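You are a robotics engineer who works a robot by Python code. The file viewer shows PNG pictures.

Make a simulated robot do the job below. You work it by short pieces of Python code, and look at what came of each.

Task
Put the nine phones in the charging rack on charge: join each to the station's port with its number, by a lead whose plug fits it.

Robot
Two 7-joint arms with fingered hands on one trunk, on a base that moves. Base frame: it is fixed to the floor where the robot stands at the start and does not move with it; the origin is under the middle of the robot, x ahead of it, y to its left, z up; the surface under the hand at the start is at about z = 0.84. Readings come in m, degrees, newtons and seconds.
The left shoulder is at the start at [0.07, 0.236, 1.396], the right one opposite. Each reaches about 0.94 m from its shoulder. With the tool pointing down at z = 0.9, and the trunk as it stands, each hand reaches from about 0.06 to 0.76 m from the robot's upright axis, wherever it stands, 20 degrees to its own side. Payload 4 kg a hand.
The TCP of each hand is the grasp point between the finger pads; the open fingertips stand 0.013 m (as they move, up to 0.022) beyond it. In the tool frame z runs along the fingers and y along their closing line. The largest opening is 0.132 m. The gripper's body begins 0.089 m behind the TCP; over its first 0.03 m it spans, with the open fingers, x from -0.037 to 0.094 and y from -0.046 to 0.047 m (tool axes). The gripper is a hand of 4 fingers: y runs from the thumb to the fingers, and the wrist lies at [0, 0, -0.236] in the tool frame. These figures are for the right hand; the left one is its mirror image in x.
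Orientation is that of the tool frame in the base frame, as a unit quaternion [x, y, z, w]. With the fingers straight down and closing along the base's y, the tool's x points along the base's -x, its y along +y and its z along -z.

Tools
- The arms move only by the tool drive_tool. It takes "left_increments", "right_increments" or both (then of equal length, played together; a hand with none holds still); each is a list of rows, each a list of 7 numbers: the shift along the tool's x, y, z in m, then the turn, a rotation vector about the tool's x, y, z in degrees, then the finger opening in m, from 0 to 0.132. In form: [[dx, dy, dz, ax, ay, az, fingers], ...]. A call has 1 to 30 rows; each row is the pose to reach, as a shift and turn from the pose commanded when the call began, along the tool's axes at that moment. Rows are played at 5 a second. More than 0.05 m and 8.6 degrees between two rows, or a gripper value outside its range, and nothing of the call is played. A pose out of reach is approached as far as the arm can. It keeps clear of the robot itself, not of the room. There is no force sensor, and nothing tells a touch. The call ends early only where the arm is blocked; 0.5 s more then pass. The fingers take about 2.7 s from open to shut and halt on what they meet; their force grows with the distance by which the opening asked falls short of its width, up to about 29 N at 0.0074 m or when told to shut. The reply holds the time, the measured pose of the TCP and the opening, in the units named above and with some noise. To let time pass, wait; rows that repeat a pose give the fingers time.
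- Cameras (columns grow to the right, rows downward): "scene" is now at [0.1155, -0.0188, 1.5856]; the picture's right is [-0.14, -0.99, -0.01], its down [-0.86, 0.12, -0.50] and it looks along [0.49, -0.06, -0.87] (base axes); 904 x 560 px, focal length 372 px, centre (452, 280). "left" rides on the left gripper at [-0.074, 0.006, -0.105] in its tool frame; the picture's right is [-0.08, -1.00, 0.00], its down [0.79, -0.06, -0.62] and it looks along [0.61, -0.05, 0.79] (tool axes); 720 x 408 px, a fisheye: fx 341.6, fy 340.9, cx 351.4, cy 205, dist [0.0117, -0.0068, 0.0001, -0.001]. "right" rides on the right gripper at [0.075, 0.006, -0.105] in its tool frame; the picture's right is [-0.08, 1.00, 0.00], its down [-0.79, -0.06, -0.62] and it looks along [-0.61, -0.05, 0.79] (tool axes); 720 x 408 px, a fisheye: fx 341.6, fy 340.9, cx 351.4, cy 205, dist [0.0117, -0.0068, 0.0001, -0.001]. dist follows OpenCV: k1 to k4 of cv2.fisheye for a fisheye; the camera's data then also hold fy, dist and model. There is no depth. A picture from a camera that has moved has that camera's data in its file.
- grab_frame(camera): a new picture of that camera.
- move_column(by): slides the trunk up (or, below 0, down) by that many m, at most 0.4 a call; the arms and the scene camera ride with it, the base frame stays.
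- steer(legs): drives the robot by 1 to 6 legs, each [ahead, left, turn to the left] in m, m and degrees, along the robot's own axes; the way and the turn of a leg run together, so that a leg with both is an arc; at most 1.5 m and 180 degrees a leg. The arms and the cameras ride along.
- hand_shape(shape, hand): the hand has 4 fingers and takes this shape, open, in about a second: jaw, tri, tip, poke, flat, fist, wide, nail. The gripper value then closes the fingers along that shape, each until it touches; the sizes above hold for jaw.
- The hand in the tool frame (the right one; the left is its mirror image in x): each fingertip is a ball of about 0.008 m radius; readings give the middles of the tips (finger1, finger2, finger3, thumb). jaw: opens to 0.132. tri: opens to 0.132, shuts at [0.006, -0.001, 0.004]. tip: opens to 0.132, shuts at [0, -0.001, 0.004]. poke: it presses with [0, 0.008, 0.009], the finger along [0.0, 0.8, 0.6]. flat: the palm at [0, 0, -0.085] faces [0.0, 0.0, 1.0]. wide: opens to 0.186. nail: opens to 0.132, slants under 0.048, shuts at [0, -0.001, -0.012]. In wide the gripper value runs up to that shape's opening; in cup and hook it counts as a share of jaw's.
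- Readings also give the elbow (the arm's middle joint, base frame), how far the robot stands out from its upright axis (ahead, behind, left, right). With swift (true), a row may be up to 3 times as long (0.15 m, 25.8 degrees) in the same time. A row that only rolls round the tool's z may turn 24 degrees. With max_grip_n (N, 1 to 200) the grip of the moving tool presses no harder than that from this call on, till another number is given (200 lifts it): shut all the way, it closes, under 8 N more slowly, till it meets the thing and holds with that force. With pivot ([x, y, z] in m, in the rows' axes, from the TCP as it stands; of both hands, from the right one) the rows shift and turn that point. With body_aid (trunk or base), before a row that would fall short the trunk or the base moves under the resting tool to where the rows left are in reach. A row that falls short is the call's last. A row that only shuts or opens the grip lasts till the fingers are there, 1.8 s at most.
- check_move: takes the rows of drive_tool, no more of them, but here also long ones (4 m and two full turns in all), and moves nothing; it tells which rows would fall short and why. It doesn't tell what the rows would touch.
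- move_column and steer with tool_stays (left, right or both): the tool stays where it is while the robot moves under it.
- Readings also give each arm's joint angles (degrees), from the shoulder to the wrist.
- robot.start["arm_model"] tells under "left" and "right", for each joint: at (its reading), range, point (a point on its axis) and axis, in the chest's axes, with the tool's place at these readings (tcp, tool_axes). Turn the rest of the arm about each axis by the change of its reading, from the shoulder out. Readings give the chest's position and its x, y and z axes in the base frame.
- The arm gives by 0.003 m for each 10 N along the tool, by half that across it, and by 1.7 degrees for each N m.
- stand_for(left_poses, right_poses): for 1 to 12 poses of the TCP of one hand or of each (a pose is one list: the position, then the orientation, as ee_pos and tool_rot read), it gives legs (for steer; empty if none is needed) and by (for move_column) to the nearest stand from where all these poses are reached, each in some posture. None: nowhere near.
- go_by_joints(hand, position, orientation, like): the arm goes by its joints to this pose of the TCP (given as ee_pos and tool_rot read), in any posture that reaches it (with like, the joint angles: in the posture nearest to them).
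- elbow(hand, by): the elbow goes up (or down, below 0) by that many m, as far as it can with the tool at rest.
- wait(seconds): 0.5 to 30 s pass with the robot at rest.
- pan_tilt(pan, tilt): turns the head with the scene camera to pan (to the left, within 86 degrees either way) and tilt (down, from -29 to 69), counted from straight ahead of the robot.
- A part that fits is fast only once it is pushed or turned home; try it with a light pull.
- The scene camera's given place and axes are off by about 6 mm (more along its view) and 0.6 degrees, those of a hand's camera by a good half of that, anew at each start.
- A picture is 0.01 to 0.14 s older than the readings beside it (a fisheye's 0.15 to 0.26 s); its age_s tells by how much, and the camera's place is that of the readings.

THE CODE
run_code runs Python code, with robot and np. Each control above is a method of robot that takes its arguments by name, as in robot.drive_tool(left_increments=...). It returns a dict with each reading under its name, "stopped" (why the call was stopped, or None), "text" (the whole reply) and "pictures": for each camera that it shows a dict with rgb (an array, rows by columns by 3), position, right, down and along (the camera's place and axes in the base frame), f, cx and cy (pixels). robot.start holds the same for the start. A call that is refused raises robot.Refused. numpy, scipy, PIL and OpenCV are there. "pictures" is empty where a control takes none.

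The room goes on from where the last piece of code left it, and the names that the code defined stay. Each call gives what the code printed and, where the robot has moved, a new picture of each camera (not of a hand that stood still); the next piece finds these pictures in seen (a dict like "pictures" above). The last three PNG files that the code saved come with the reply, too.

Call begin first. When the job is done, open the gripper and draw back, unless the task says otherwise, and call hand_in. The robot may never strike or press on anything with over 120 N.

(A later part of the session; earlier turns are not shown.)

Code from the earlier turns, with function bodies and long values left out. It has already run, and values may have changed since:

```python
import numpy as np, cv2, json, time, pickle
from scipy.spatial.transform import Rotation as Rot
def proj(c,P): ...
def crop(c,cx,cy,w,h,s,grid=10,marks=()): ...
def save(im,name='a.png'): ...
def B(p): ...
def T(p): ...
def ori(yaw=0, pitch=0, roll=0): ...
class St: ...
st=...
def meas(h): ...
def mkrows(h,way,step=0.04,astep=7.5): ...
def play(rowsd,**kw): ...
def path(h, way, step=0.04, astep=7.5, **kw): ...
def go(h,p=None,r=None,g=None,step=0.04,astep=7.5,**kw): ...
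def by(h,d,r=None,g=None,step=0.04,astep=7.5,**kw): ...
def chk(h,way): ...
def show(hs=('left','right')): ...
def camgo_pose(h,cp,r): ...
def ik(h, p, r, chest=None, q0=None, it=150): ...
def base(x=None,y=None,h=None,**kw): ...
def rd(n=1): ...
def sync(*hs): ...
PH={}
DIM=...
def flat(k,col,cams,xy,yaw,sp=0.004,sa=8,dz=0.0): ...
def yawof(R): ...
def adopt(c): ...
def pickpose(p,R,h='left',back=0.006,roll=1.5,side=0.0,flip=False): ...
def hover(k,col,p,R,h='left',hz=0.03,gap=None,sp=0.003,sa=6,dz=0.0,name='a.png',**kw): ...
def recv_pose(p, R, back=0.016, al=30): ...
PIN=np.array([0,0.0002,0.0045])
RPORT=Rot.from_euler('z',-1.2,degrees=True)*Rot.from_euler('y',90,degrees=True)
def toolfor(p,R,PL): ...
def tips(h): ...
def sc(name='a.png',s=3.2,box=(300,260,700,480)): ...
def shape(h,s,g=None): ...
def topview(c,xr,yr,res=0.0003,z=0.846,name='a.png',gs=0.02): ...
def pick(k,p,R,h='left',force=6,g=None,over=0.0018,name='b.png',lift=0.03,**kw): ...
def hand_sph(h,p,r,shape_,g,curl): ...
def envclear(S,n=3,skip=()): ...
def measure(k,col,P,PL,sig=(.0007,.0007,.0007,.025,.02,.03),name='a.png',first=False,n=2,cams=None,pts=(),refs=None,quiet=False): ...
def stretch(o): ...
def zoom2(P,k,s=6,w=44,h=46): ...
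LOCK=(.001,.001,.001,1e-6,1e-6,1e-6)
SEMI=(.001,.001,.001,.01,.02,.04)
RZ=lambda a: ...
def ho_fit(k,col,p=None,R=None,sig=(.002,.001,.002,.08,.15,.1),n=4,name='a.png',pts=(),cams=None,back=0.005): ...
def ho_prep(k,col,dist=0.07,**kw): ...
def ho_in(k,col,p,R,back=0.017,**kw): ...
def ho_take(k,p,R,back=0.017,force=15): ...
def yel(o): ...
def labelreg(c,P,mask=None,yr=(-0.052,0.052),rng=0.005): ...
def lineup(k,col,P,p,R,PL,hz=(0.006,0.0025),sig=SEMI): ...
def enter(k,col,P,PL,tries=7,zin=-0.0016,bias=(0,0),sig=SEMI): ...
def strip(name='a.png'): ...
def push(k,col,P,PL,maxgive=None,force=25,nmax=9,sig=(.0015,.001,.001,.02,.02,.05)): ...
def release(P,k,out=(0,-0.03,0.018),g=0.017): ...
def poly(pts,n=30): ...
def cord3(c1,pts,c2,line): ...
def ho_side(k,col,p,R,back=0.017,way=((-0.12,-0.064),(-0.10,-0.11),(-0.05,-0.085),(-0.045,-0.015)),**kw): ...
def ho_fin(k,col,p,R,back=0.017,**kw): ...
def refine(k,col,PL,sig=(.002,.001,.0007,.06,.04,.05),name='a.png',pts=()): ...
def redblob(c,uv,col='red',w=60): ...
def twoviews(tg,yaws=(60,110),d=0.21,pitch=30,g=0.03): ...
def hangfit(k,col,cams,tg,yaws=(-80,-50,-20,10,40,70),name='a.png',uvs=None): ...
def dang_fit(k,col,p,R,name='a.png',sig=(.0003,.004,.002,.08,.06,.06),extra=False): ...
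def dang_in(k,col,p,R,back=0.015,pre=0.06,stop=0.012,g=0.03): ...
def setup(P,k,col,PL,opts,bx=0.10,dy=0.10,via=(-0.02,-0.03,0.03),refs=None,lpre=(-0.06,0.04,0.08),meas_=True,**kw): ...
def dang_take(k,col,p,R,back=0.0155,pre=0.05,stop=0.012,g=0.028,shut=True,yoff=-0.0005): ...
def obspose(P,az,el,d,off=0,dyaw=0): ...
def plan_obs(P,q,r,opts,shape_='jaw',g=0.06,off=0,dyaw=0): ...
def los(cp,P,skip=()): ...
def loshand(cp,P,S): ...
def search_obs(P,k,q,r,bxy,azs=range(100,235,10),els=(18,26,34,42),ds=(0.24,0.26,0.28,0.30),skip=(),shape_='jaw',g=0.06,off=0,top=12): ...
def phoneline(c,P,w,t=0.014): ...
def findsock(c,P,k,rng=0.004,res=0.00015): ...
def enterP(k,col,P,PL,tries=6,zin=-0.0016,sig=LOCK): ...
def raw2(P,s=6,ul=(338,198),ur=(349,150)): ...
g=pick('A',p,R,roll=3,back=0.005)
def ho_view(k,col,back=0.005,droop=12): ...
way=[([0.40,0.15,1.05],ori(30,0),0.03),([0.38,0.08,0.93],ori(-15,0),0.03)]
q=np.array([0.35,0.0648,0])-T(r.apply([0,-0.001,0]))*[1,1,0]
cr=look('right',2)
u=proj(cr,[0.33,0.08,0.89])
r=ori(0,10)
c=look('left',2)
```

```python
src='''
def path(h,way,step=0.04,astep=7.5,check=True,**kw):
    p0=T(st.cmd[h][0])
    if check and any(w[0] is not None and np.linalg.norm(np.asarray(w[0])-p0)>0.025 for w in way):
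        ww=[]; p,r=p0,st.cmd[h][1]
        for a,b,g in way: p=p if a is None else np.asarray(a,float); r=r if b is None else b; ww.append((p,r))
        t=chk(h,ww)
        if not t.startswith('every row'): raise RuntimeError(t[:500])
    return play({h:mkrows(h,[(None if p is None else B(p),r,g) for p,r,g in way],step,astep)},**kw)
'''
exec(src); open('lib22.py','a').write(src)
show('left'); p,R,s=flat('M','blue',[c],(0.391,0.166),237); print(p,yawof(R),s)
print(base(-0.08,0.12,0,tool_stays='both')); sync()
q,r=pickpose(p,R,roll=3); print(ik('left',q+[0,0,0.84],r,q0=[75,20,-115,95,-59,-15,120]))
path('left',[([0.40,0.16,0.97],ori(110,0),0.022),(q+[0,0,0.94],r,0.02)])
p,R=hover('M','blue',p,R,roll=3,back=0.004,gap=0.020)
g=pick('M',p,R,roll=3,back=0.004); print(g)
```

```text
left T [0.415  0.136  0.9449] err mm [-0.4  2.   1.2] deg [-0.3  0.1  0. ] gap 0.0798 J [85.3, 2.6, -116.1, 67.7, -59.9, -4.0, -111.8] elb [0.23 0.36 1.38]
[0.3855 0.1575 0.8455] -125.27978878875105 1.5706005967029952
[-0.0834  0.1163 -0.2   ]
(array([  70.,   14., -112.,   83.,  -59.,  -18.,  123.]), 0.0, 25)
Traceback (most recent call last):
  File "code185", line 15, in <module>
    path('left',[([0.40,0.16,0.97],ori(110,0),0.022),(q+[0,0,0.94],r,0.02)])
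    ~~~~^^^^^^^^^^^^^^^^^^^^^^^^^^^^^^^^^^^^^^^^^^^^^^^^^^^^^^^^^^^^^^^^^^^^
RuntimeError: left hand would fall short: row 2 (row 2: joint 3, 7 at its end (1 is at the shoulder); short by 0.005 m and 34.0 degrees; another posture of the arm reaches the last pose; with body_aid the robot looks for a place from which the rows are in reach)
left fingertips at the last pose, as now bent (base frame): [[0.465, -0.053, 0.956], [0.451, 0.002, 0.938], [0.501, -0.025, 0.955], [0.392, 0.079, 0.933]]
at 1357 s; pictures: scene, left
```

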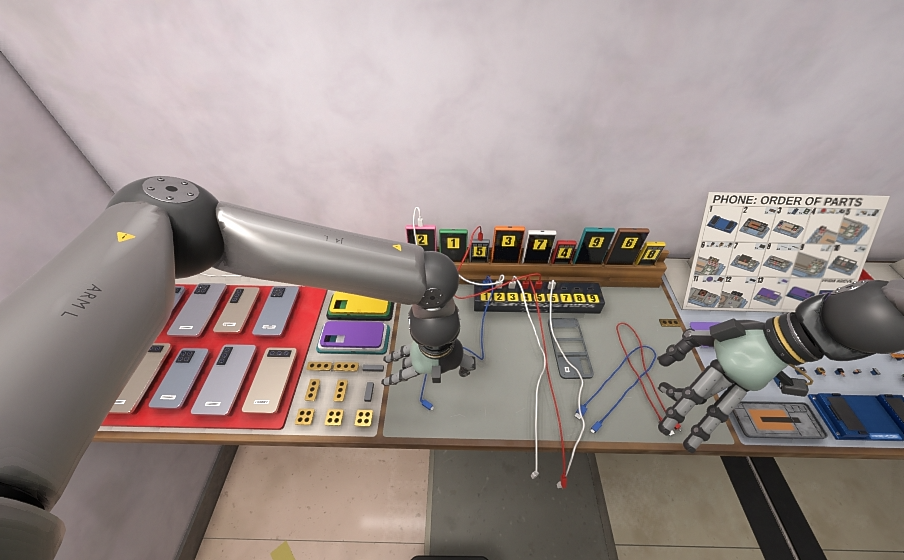

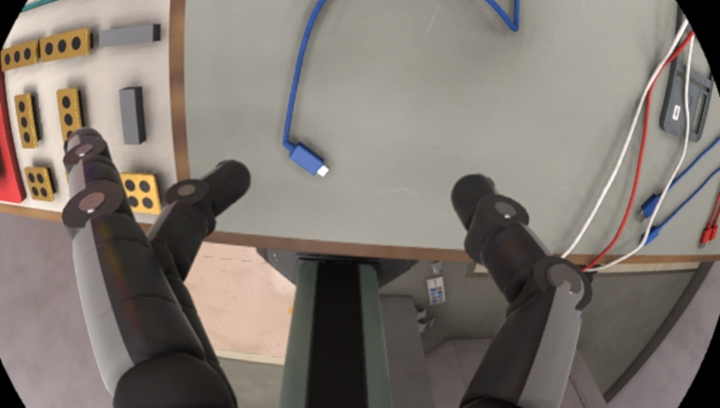

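```python
go('left',[0.40,0.16,0.97],ori(110,0),0.022); go('left',q+[0,0,0.94],r,0.02)
p,R=hover('M','blue',p,R,roll=3,back=0.004,gap=0.020)
g=pick('M',p,R,roll=3,back=0.004); print(g)
```

```text
plug [0.3838 0.156  0.8455] -124.9 score 1.34 moved [-1.8 -1.5 -0. ]
down [0.1 1.4 0.3] [0.387  0.1601 0.8385] (0.0199, [[-22, 102, -13], [0, 18, -10], [23, 100, -10], [-1, -20, -12]])
shut (0.0062, [[-22, 91, -2], [0, 10, -11], [23, 90, -2], [0, -16, -12]])
lifted (0.0051, [[-23, 78, 3], [-1, 9, -11], [23, 84, 2], [0, -15, -12]])
0.0051
at 1372 s; pictures: scene, left, a.png, b.png
```

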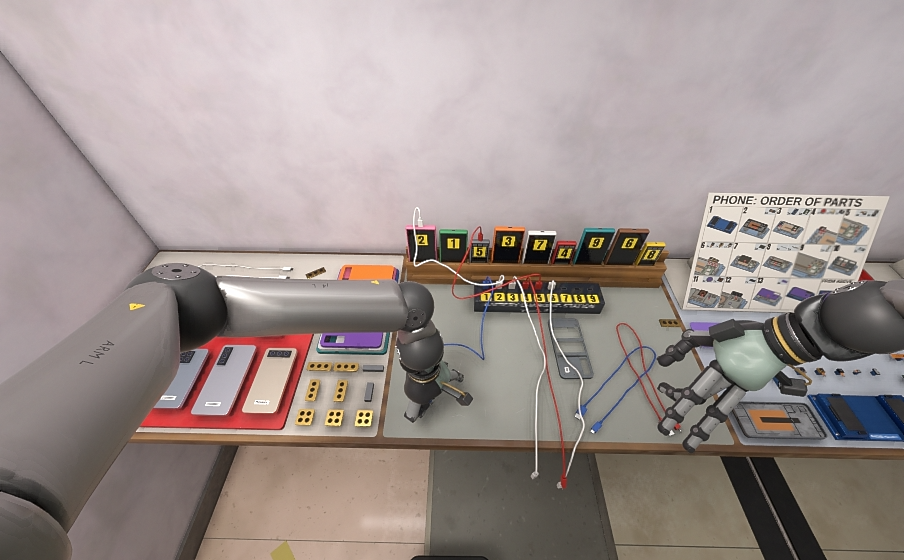

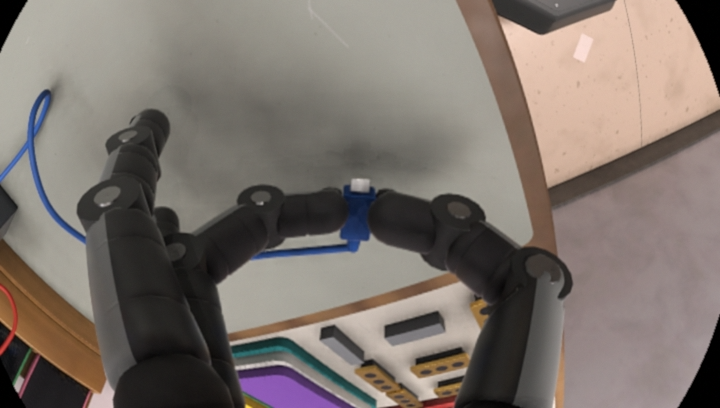

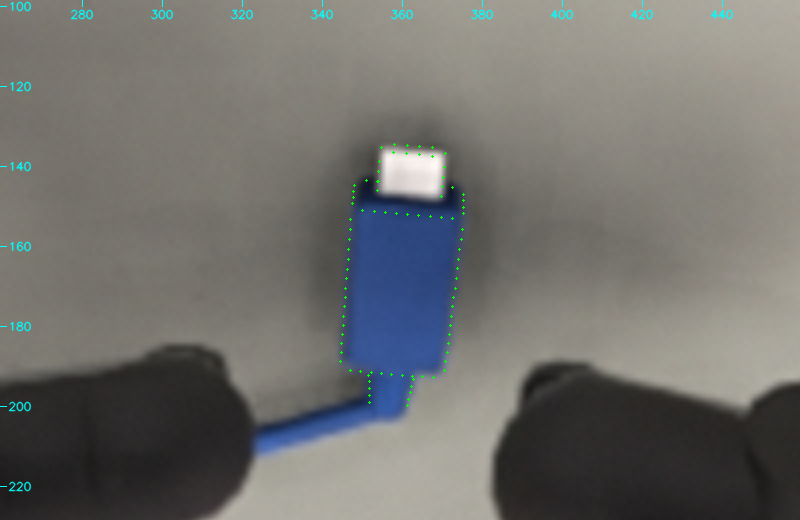

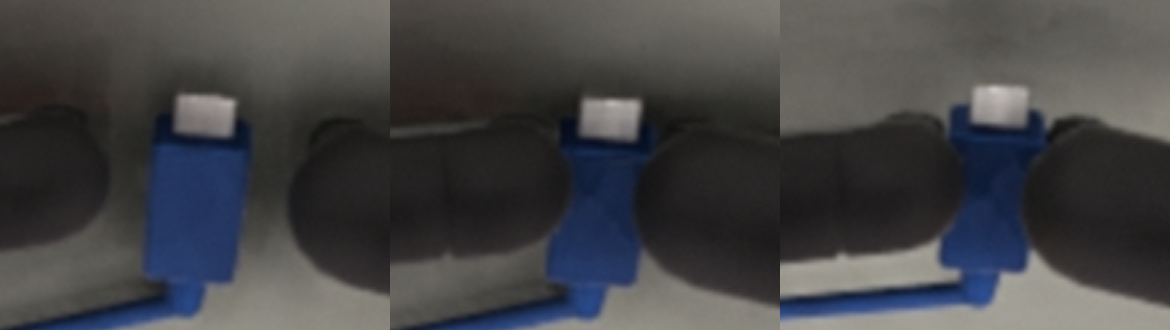

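```python
sync()
path('left',[([0.40,0.15,0.98],ori(200,0),None),([0.44,0.13,1.06],ori(120,0),None)],step=0.012,astep=5)
go('left',[0.48,0.11,1.09],ori(38,0),step=0.012,astep=5)
print(base(-0.04,0.06,0,tool_stays='both')); sync()
p,R=ho_view('M','blue',back=0.005); print(tips('left'))
```

```text
[-0.0377  0.0614 -0.3   ]
plug [0.4833 0.113  1.094 ] [37.3 -0.1 -3.3] sc 1.81 in left [-4.2 -2.  -2.6] right pinch in plug [-72.3 -82.6 -11.6]
(0.0042, [[-23, 78, 3], [0, 10, -10], [23, 84, 2], [1, -15, -12]])
at 1391 s; pictures: scene, right, left, a.png
```

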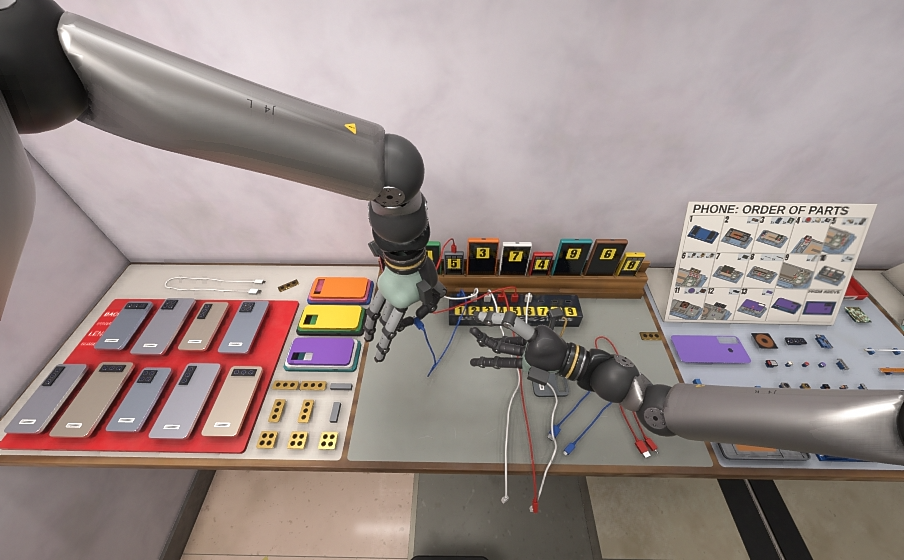

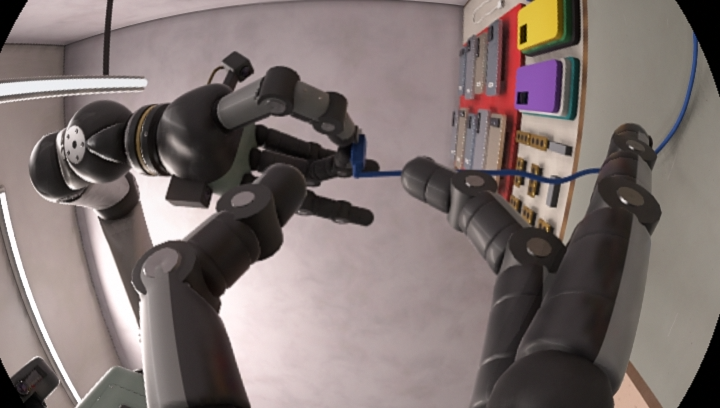

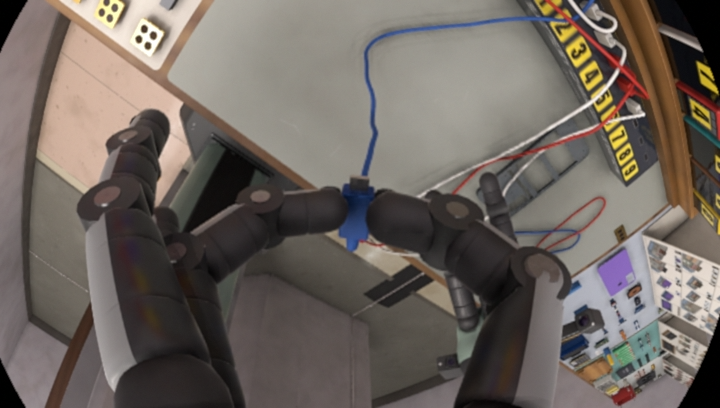

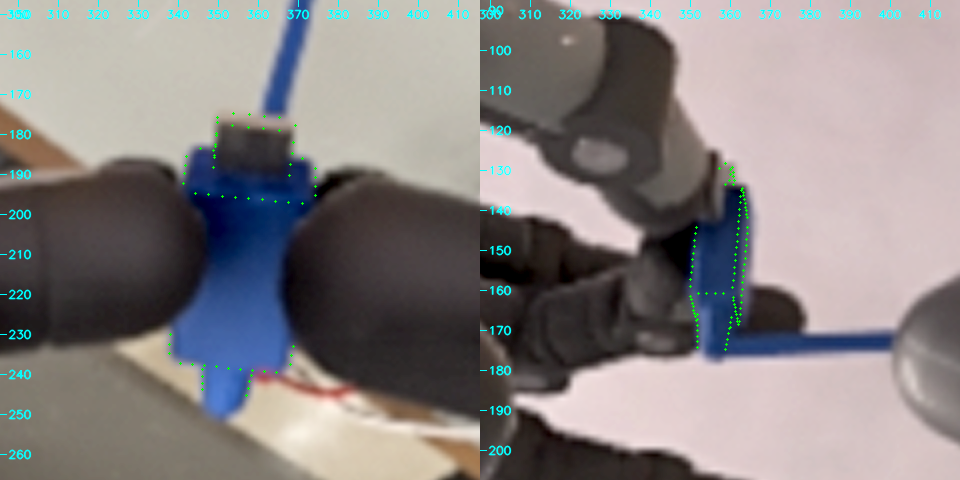

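```python
p,R=ho_side('M','blue',p,R,back=0.018,way=((-0.05,-0.075),(-0.040,-0.024)),name='b.png')
adopt(st.cr); pR,rR=recv_pose(p,R,back=0.018); path('right',[(pR+R.apply([-0.011,-0.012,0]),rR,0.024),(pR+R.apply([-0.003,-0.004,0]),rR,0.024),(pR,rR,None)],step=0.006)
p,R=ho_fit('M','blue',p,R,sig=(.001,.001,.001,.03,.05,.04),n=2)
```

```text
plug [0.4827 0.1107 1.0934] [36.9  0.6 -4.5] sc 1.80 in left [-3.5 -2.5 -1.7] right pinch in plug [-38.7 -21.6  -1.4]
plug [0.4823 0.1105 1.0925] [37.8  0.8 -7.4] sc 1.66 in left [-3.2 -2.5 -0.8] right pinch in plug [-17.3   2.2   0.7]
at 1396 s; pictures: scene, right, b.png, a.png
```

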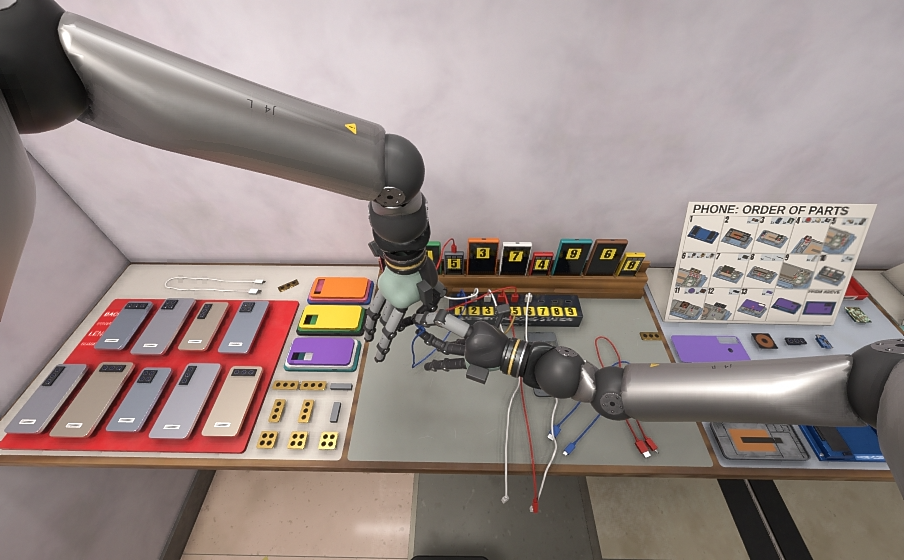

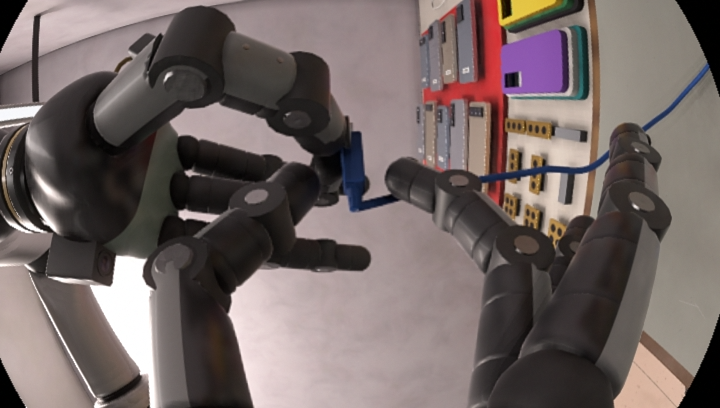

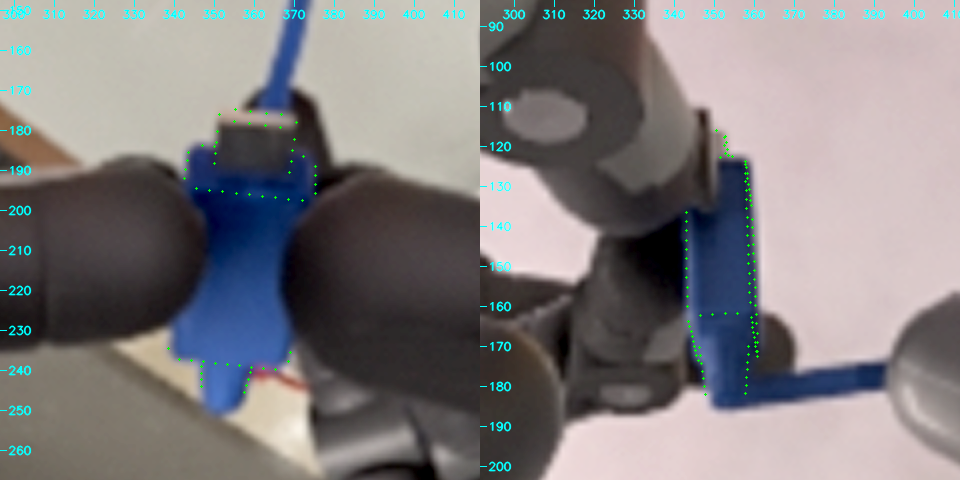

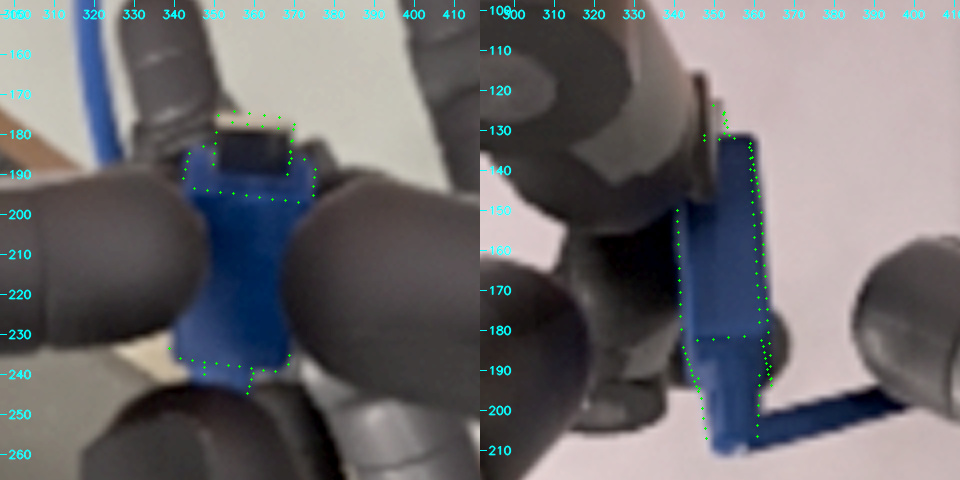

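```python
src='''
def ho_take(k,p,R,back=0.017,force=15):
    cr=st.cr; e=np.array([-back,0,0])-R.inv().apply(cr['tp']+cr['tr'].apply(PIN)-p)
    by('right',R.apply(e),g=0.016); go('right',g=0.0,max_grip_n=force); rd(); print(tips('right')); t=np.array(st.r['right_fingertips'])
    if t[1,1]-t[3,1]<0.0175: print('nothing in the right hand?'); return
    go('left',g=0.034); by('left',0.035*R.apply([1,0,0])+[0,0,0.004],step=0.012); by('left',0.03*R.apply([1,1,0])+[0,0,0.04],step=0.02)
    cr=look('right'); Rn=cr['tr'].inv()*R
    Rn=Rot.from_rotvec(Rn.apply([0,1,0])*np.radians(-2))*Rn; p0=cr['tp']+cr['tr'].apply(PIN+Rn.apply([back-0.001,0,0]))
    return (cr['tr'].inv().apply(p0-cr['tp']),Rn)
'''
exec(src); open('lib22.py','a').write(src)
PL=ho_take('M',p,R,back=0.017)
PL=refine('M','blue',PL,sig=(.002,.0015,.001,.1,.05,.02))
```

```text
(0.008, [[24, 86, 0], [0, 8, 4], [-24, 82, 3], [1, -12, 3]])
sc 1.12 pinch/plug [-16.6   1.2  -0.8] turn [3.3 2.  0.5] axis in tool [ 0.48 -0.    0.88]
at 1404 s; pictures: scene, right, left, a.png
```

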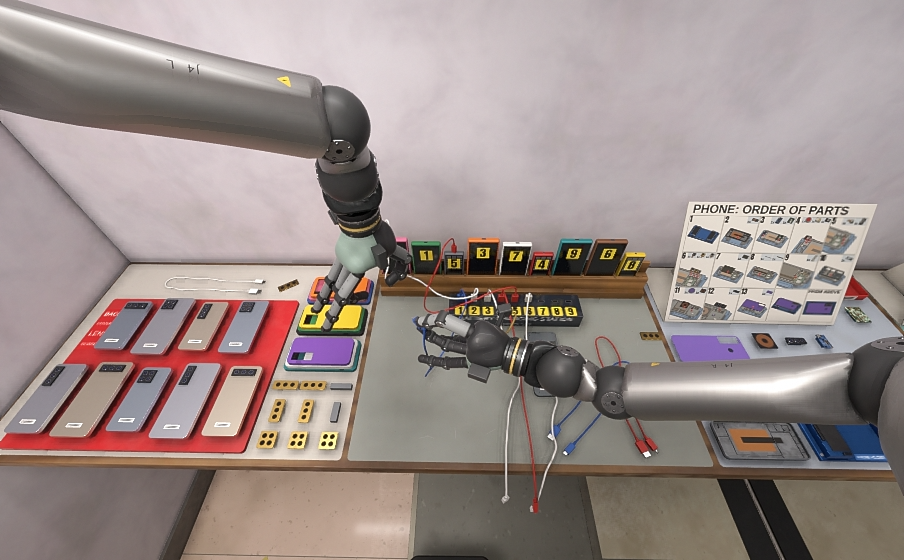

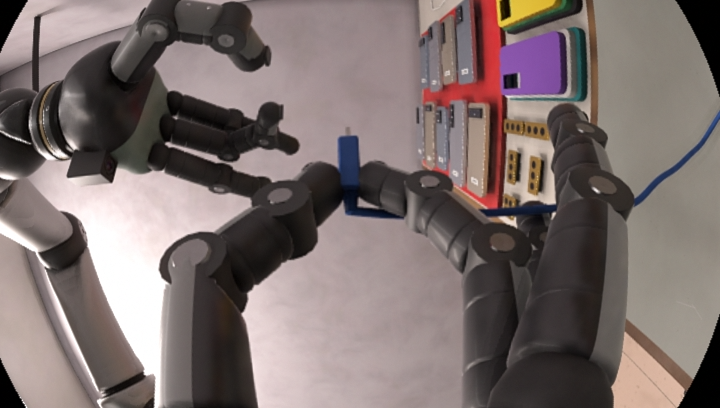

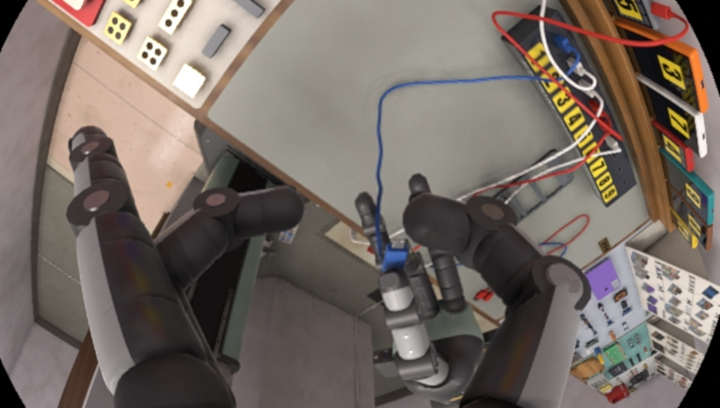

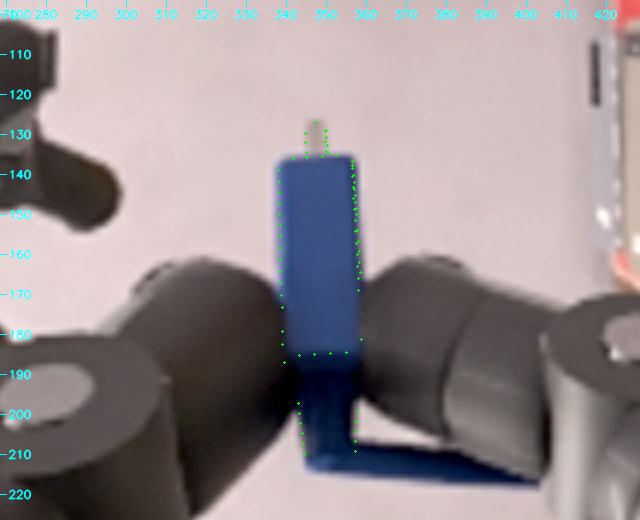

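```python
P=PH[1]; st.Rt=RPORT; k='M'
q,r=toolfor(P+[0,0,DIM[k]['l']+0.015],st.Rt,PL); sync()
go('left',[0.46,0.30,1.16],ori(70,0),step=0.03); shape('left','jaw',0.06)
go('right',[0.56,0.10,1.13],r,step=0.02,astep=6)
st.cords[5]=poly([(0.769,0.039,1.01),(0.76,0.045,1.06),(0.71,0.07,1.06),(0.65,0.10,1.0),(0.62,0.11,0.94),(0.64,0.04,0.93),(0.68,-0.09,0.95)],6)
print(envclear(hand_sph('right',q-[0,0,0.021],r,'tip',0.016,None),3))
search_obs(P,k,q,r,(0.14,P[1]+0.06),skip=('ph1',),els=(28,36),azs=range(120,175,8),ds=(0.25,0.26,0.27,0.28,0.29))
cs=sc('a.png',s=4,box=(340,200,620,420))
```

```text
[(9, 'ph1'), (36, 'ph2'), (46, 'ph3')]
az el d hands env los_hand los_env cord los_cord sin ik
(120, 28, 0.25, 25, 23, 8, 23, 22, 3, np.float64(0.56), (0.0, 35))
(120, 36, 0.25, 24, 25, 6, 26, 17, 10, np.float64(0.56), (0.0, 29))
(128, 28, 0.25, 15, 30, 7, 27, 24, 7, np.float64(0.67), (0.0, 33))
(128, 36, 0.25, 15, 31, 5, 30, 18, 17, np.float64(0.67), (0.0, 28))
(136, 28, 0.26, 16, 49, 6, 32, 30, 17, np.float64(0.77), (0.0, 31))
(136, 36, 0.26, 15, 49, 4, 33, 28, 24, np.float64(0.77), (0.0, 27))
(144, 28, 0.27, 20, 70, 6, 36, 39, 26, np.float64(0.85), (0.0, 29))
(144, 36, 0.27, 19, 69, 3, 37, 41, 33, np.float64(0.85), (0.0, 26))
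(152, 28, 0.28, 23, 91, 5, 39, 50, 36, np.float64(0.91), (0.0, 26))
(152, 36, 0.27, 16, 79, 3, 40, 44, 42, np.float64(0.91), (0.0, 25))
at 1413 s; pictures: scene, right, left, a.png
```

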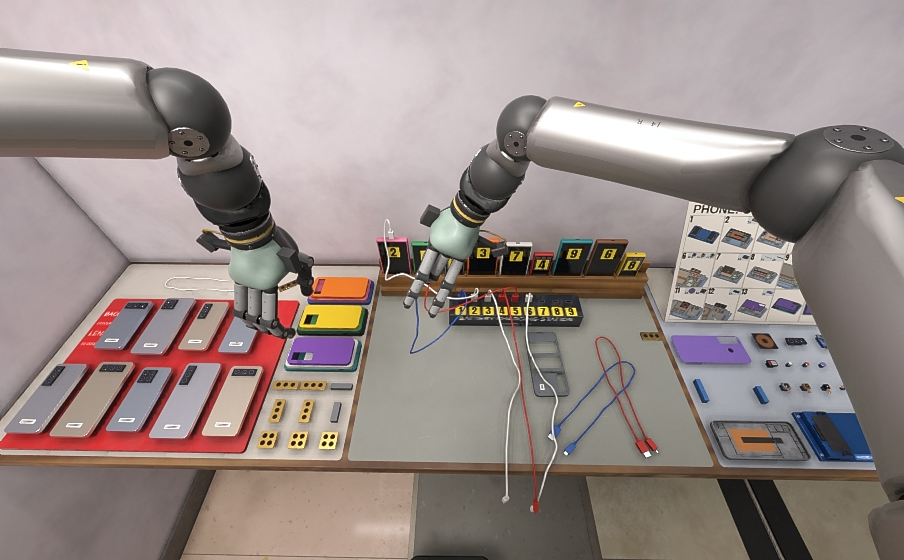

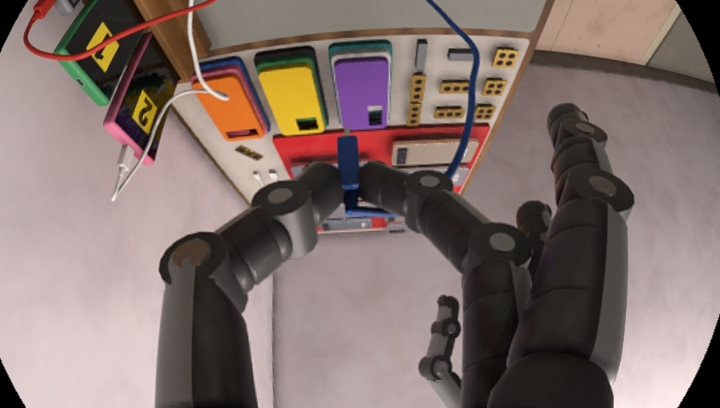

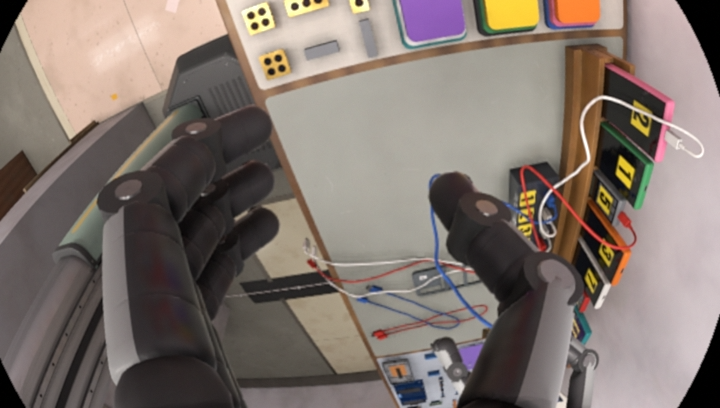

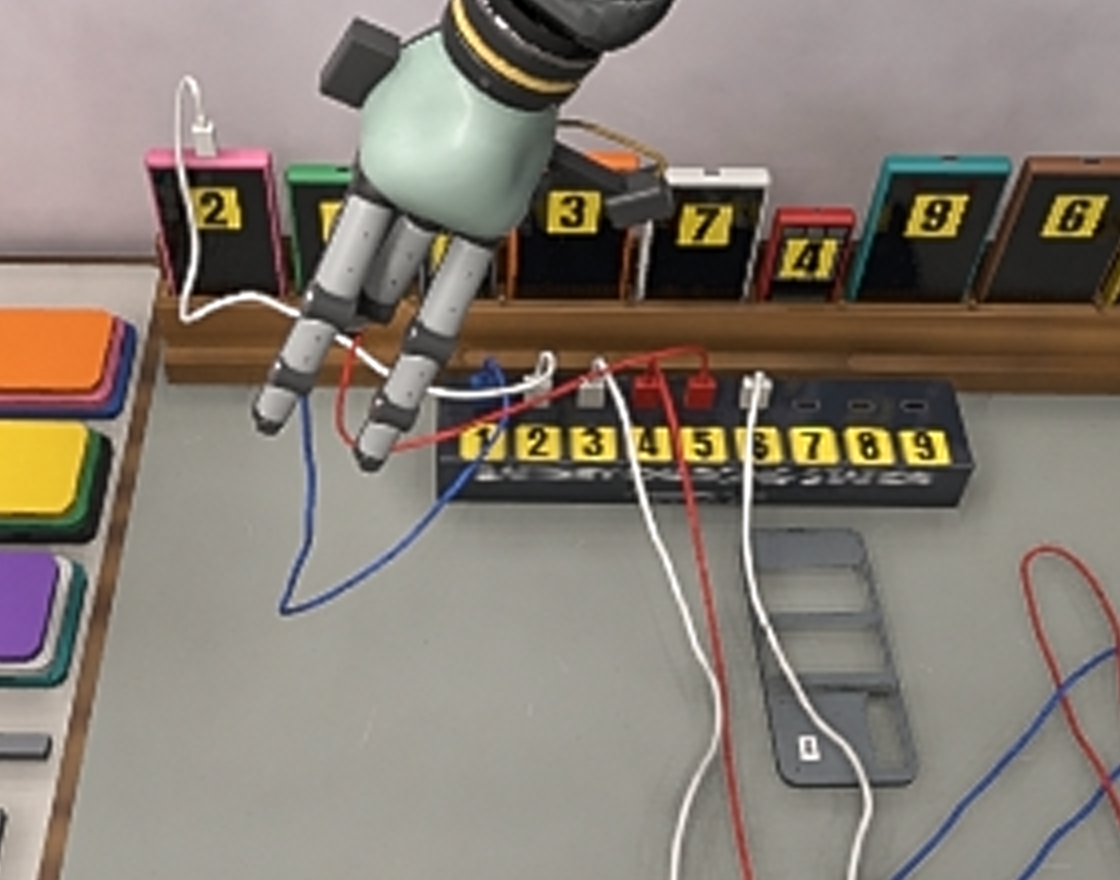

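```python
pl,rl=obspose(P+[0,0,0.012],136,32,0.27); print(pl); sync()
go('left',pl+[-0.12,0.08,0.04],rl,step=0.03)
print(base(0.14,P[1]+0.07,0,tool_stays='both')); sync()
path('right',[(q+[-0.06,0,0.07],r,None),(q+[-0.005,0,0.04],r,None),(q,r,None)],step=0.012)
go('left',pl,rl,step=0.02); adopt(look('right'))
p,R,PL2=measure('M','blue',P,PL,sig=(.0015,.002,.001,.12,.04,.08),first=True,n=4)
```

```text
[0.6845 0.1997 1.094 ]
[ 0.1402  0.1806 -0.4   ]
l 0.95 [ 0.5 -1.3] r 0.93 [ 0.5 -0.2]  | sc 1.89 tip [ 1.4 -2.3 15.8] rot [-2.5 -0.6  1.8] pinch/plug [-17.7  -0.5  -0.9] give [0.1 0.2 0.3]
at 1430 s; pictures: scene, right, left, a.png
```

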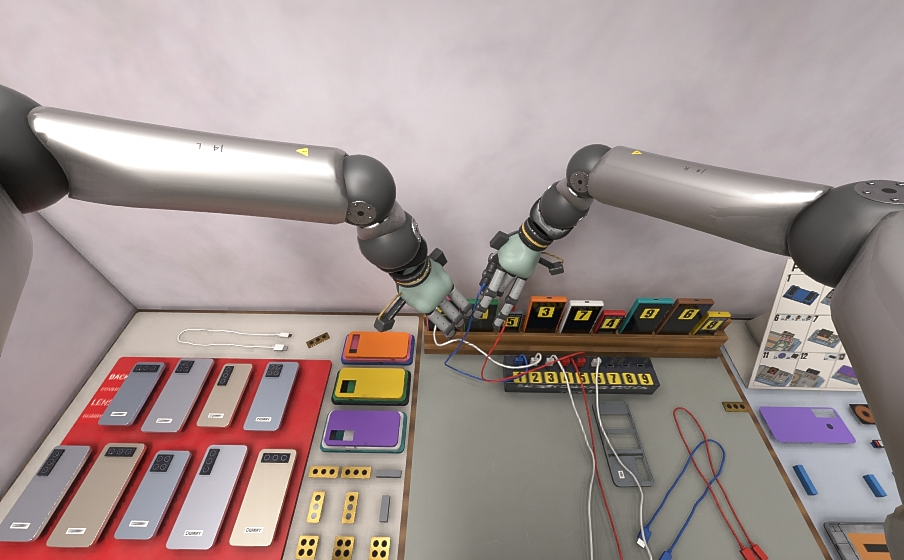

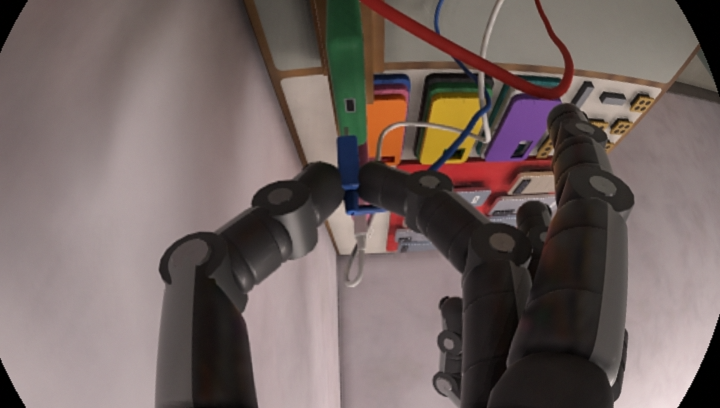

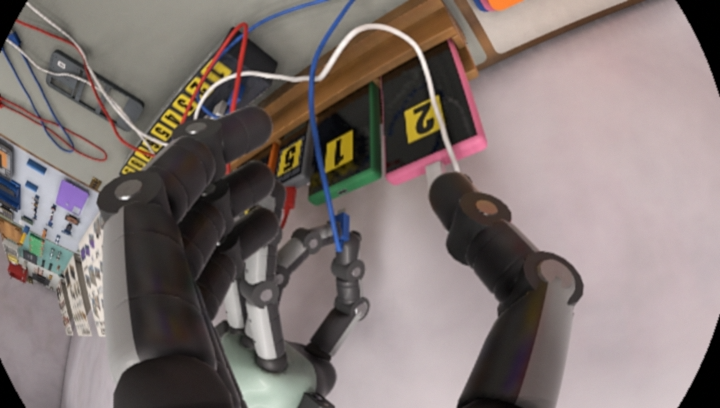

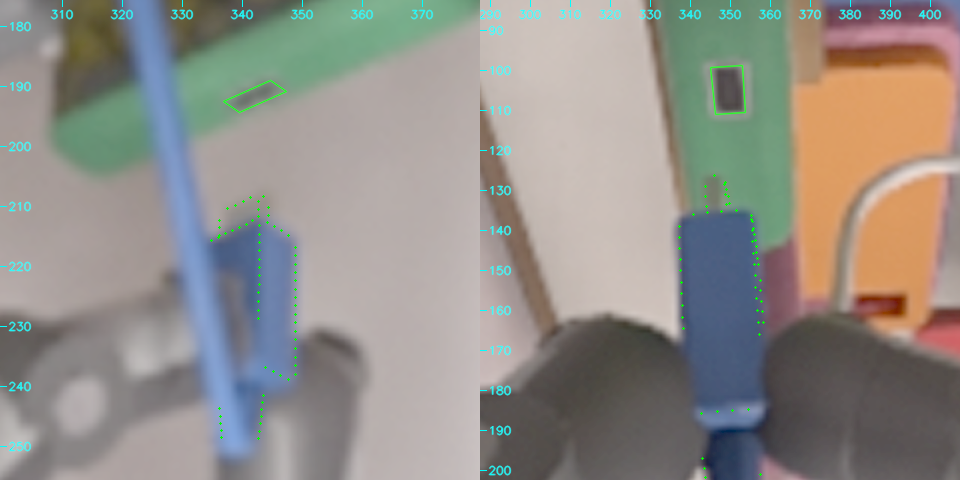

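```python
PL=PL2
p,R,PL=lineup('M','blue',P,p,R,PL); strip()
```

```text
du [ 0.2 -0.1] l 0.80 [ 0.6 -1.4] r 0.95 [ 0.2 -0.8]  | sc 1.91 tip [ 0.2 -0.1  6.2] rot [ 0.3  0.5 -0.1] pinch/plug [-17.9  -0.6  -1. ] give [ 1.  -0.7  0.6]
du [ 0.2 -0.1] l 0.77 [ 0.6 -1.4] r 0.86 [ 1.  -1.3]  | sc 1.65 tip [-0.3 -0.6  3. ] rot [1.2 0.4 0.3] pinch/plug [-17.2   0.9  -0.8] give [-0.3  1.   1. ]
at 1432 s; pictures: scene, right, a.png
```

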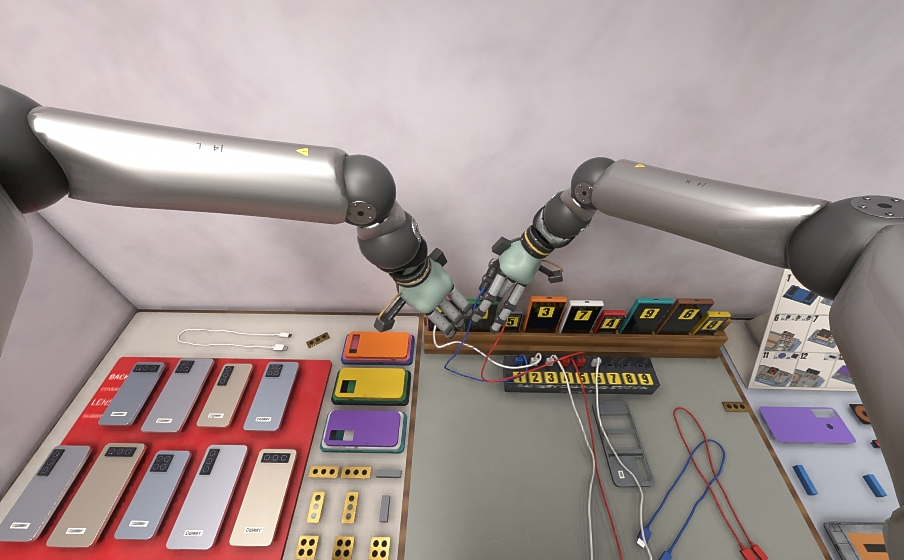

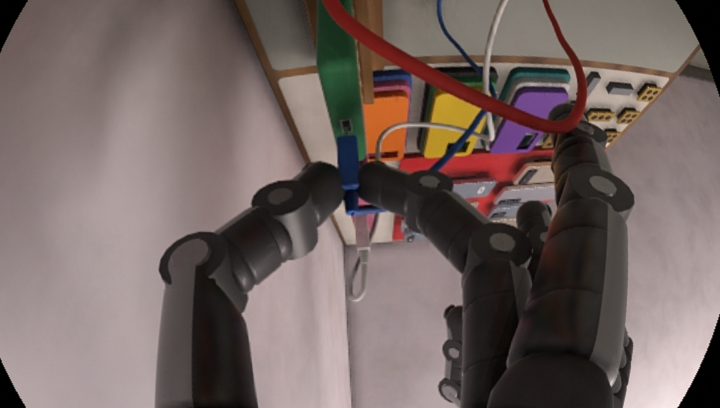

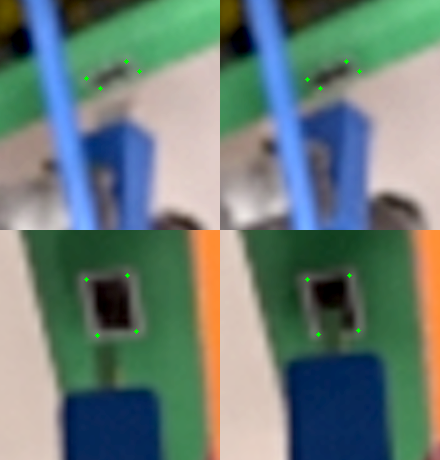

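```python
src='''
def stepin(k,col,P,PL,d,sig=LOCK,force=None):
    kw={'max_grip_n':force} if force else {}
    by('right',np.array(d)/1000.,**kw); print('  ',np.round(d,1),end=' ')
    o=measure(k,col,P,PL,sig=sig,name=None,n=1); st.ims.append(zoom2(P,k,5)); return o
'''
exec(src); open('lib22.py','a').write(src)
stepin('M','blue',P,PL,[0.2,0.5,-4.3]); stepin('M','blue',P,PL,[0,0,-1.3]); strip()
```

```text
[ 0.2  0.5 -4.3] du [0.1 0.1] l 0.70 [ 0.6 -1.2] r 0.40 [ 0.5 -0.2]  | sc 1.54 tip [-0.1  0.3 -0.3] rot [0.8 0.3 0.2] pinch/plug [-17.4   0.3  -0.9] give [1.  0.9 1.4]
   [ 0.   0.  -1.3] du [0.2 0.3] l 0.69 [ 0.3 -0.9] r 0.54 [ 0.5 -0.2]  | sc 1.52 tip [-0.1  0.3 -0.2] rot [0.8 0.3 0.2] pinch/plug [-16.9   0.3  -0.9] give [1.1 0.8 2.4]
at 1434 s; pictures: scene, right, a.png
```

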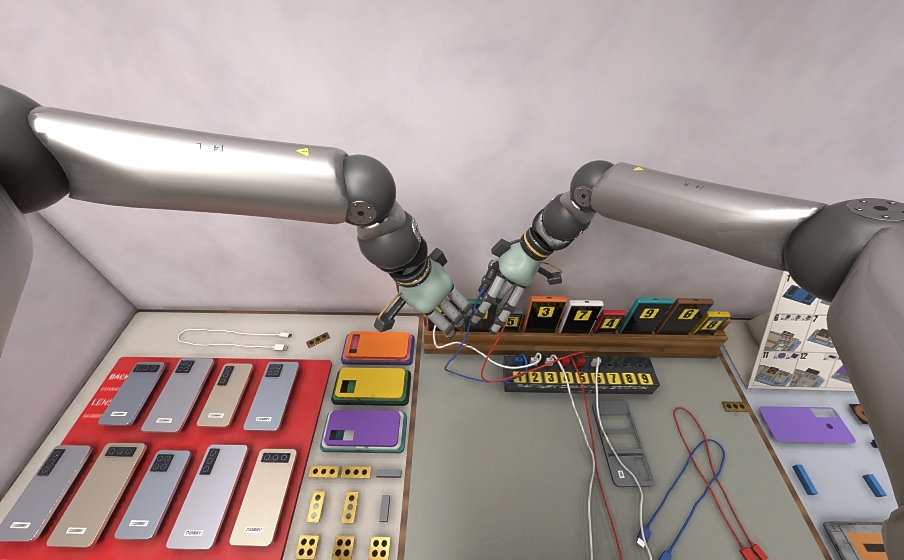

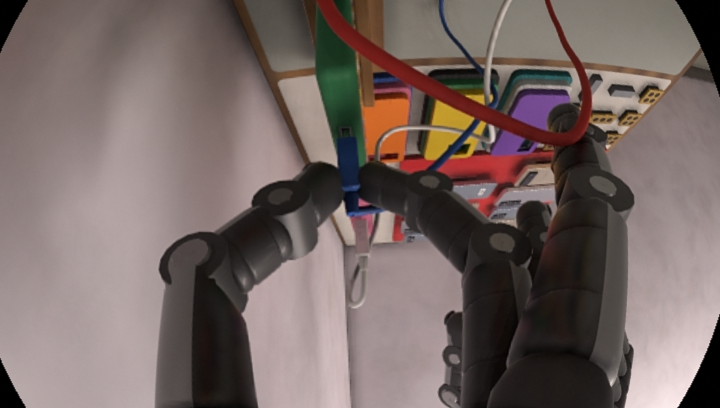

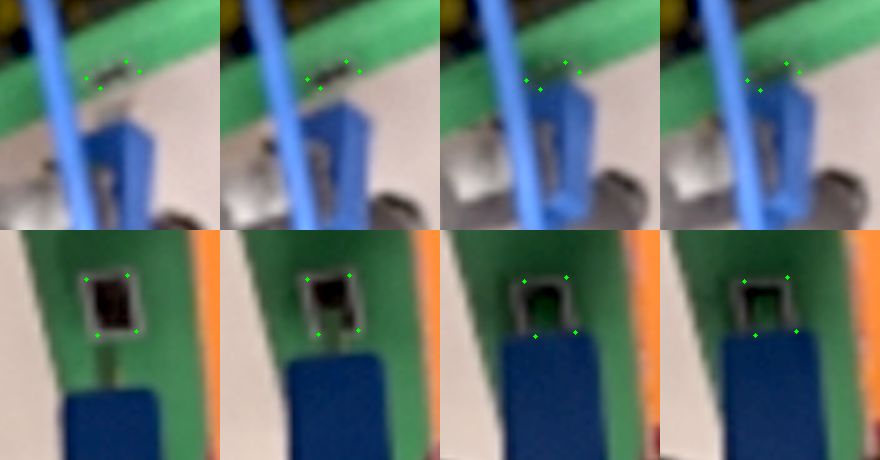

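```python
stepin('M','blue',P,PL,[0,-0.3,-1.3],sig=SEMI); stepin('M','blue',P,PL,[0,-0.2,-1.3],sig=SEMI); strip()
save(np.hstack([stretch(crop(st.cr,347,135,36,40,14,5)),stretch(crop(st.cl,342,200,36,40,14,5))]),'b.png')
```

```text
[ 0.  -0.3 -1.3] du [ 0.  -0.1] l 0.70 [ 0.9 -1.1] r 0.61 [0.9 0.1]  | sc 1.57 tip [-0.6  0.7 -0.9] rot [ 0.5 -0.2  0.7] pinch/plug [-16.6   0.8  -0.8] give [-0.3  1.3  2.3]
   [ 0.  -0.2 -1.3] du [0.2 0.2] l 0.69 [ 0.1 -0.7] r 0.47 [ 0.5 -0.2]  | sc 1.61 tip [-0.3  0.2 -1.2] rot [-0.2 -0.2  0.8] pinch/plug [-16.7   0.5  -0.8] give [0.3 1.2 3.4]
at 1437 s; pictures: scene, a.png, b.png
```

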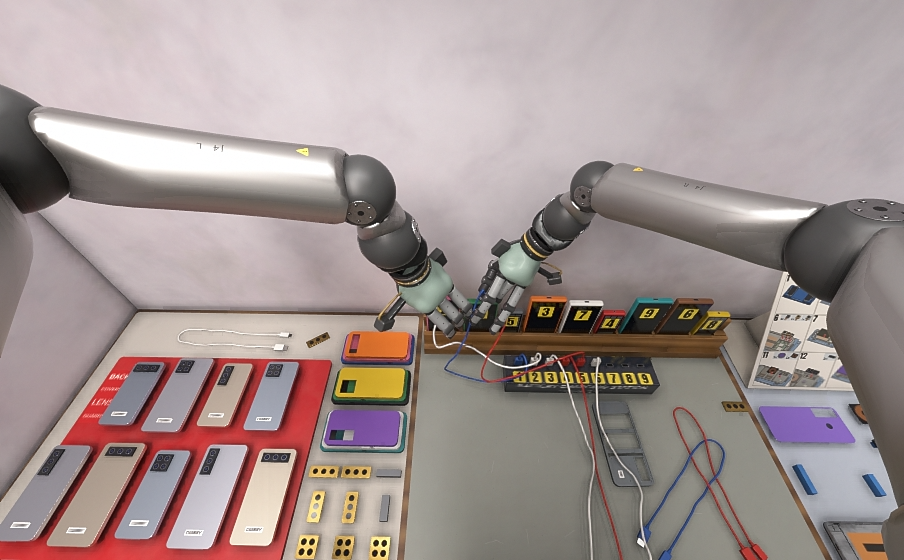

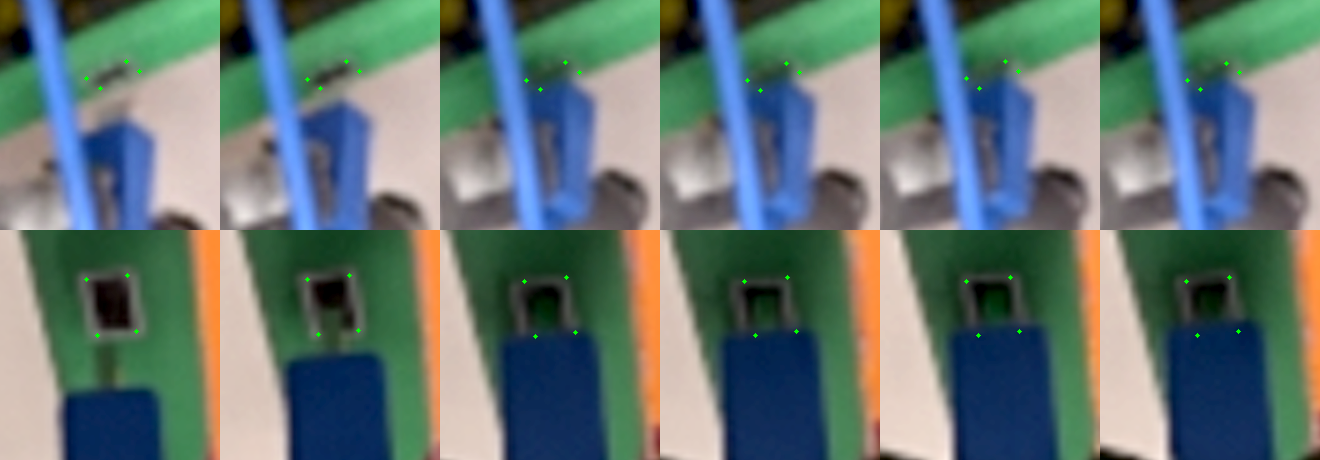

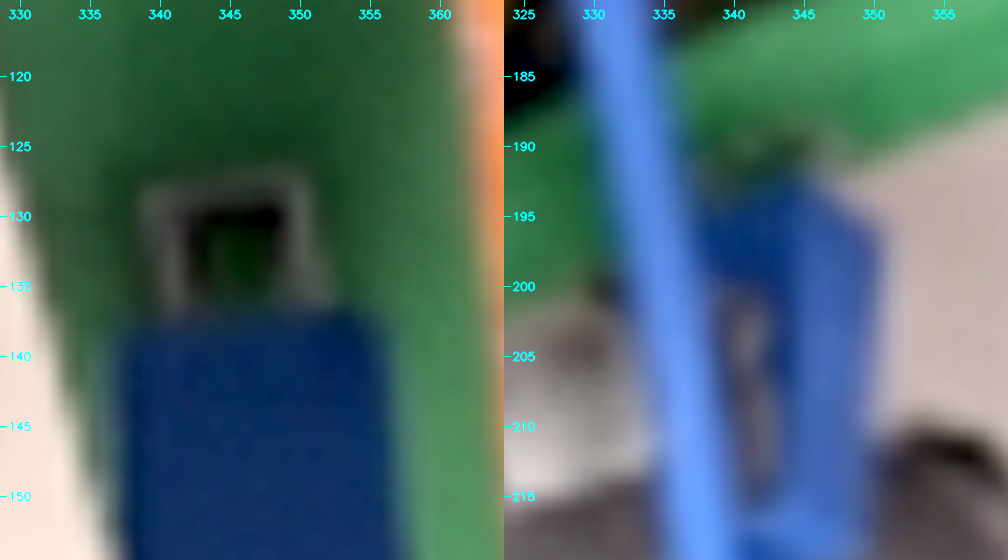

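```python
st.ims=[]
for i in range(5):
    stepin('M','blue',P,PL,[0,0,-1.6],sig=SEMI,force=25)
    if st.dz[2]-st.g0[2]>0.0062 or abs(st.e[0])>8: break
strip()
```

```text
[ 0.   0.  -1.6] du [0.3 0.3] l 0.70 [-0.  -0.1] r 0.57 [ 0.5 -0.2]  | sc 1.66 tip [-0.9  0.8 -1.3] rot [ 1.3 -1.3  0.9] pinch/plug [-15.9   0.6  -0.3] give [ 0.2 -0.1  4.8]
   [ 0.   0.  -1.6] du [0.1 0.1] l 0.74 [ 0.1 -0.2] r 0.91 [ 3.2 -0.1]  | sc 1.19 tip [ 1.1 -1.2 -2.7] rot [ 0.7 -1.6  1.3] pinch/plug [-15.6   1.8  -0.1] give [-1.4  0.7  4.6]
   [ 0.   0.  -1.6] du [-0.2 -0.4] l 0.72 [ 0.7 -0.5] r 0.00 [ 0.5 -0.2]  | sc 1.42 tip [-0.9 -0.1 -5.5] rot [-1.  -1.3  1.2] pinch/plug [-15.9   1.5  -0.3] give [-0.1  1.7  4.3]
   [ 0.   0.  -1.6] du [ 0.  -0.1] l 0.76 [ 0.3 -0.4] r 0.00 [ 0.5 -0.2]  | sc 1.40 tip [-1.3  0.6 -6.7] rot [-0.5 -1.2  1.2] pinch/plug [-16.5  -0.1  -0.4] give [-0.8  0.1  5.2]
   [ 0.   0.  -1.6] du [ 0.7 -0.4] l 0.73 [ 0.5 -0.8] r 0.00 [ 0.5 -0.2]  | sc 1.42 tip [-1.2 -0.1 -6.4] rot [-2.  -0.2  1. ] pinch/plug [-16.1   0.1  -0.4] give [-0.3  0.4  6.5]
at 1442 s; pictures: scene, right, a.png
```

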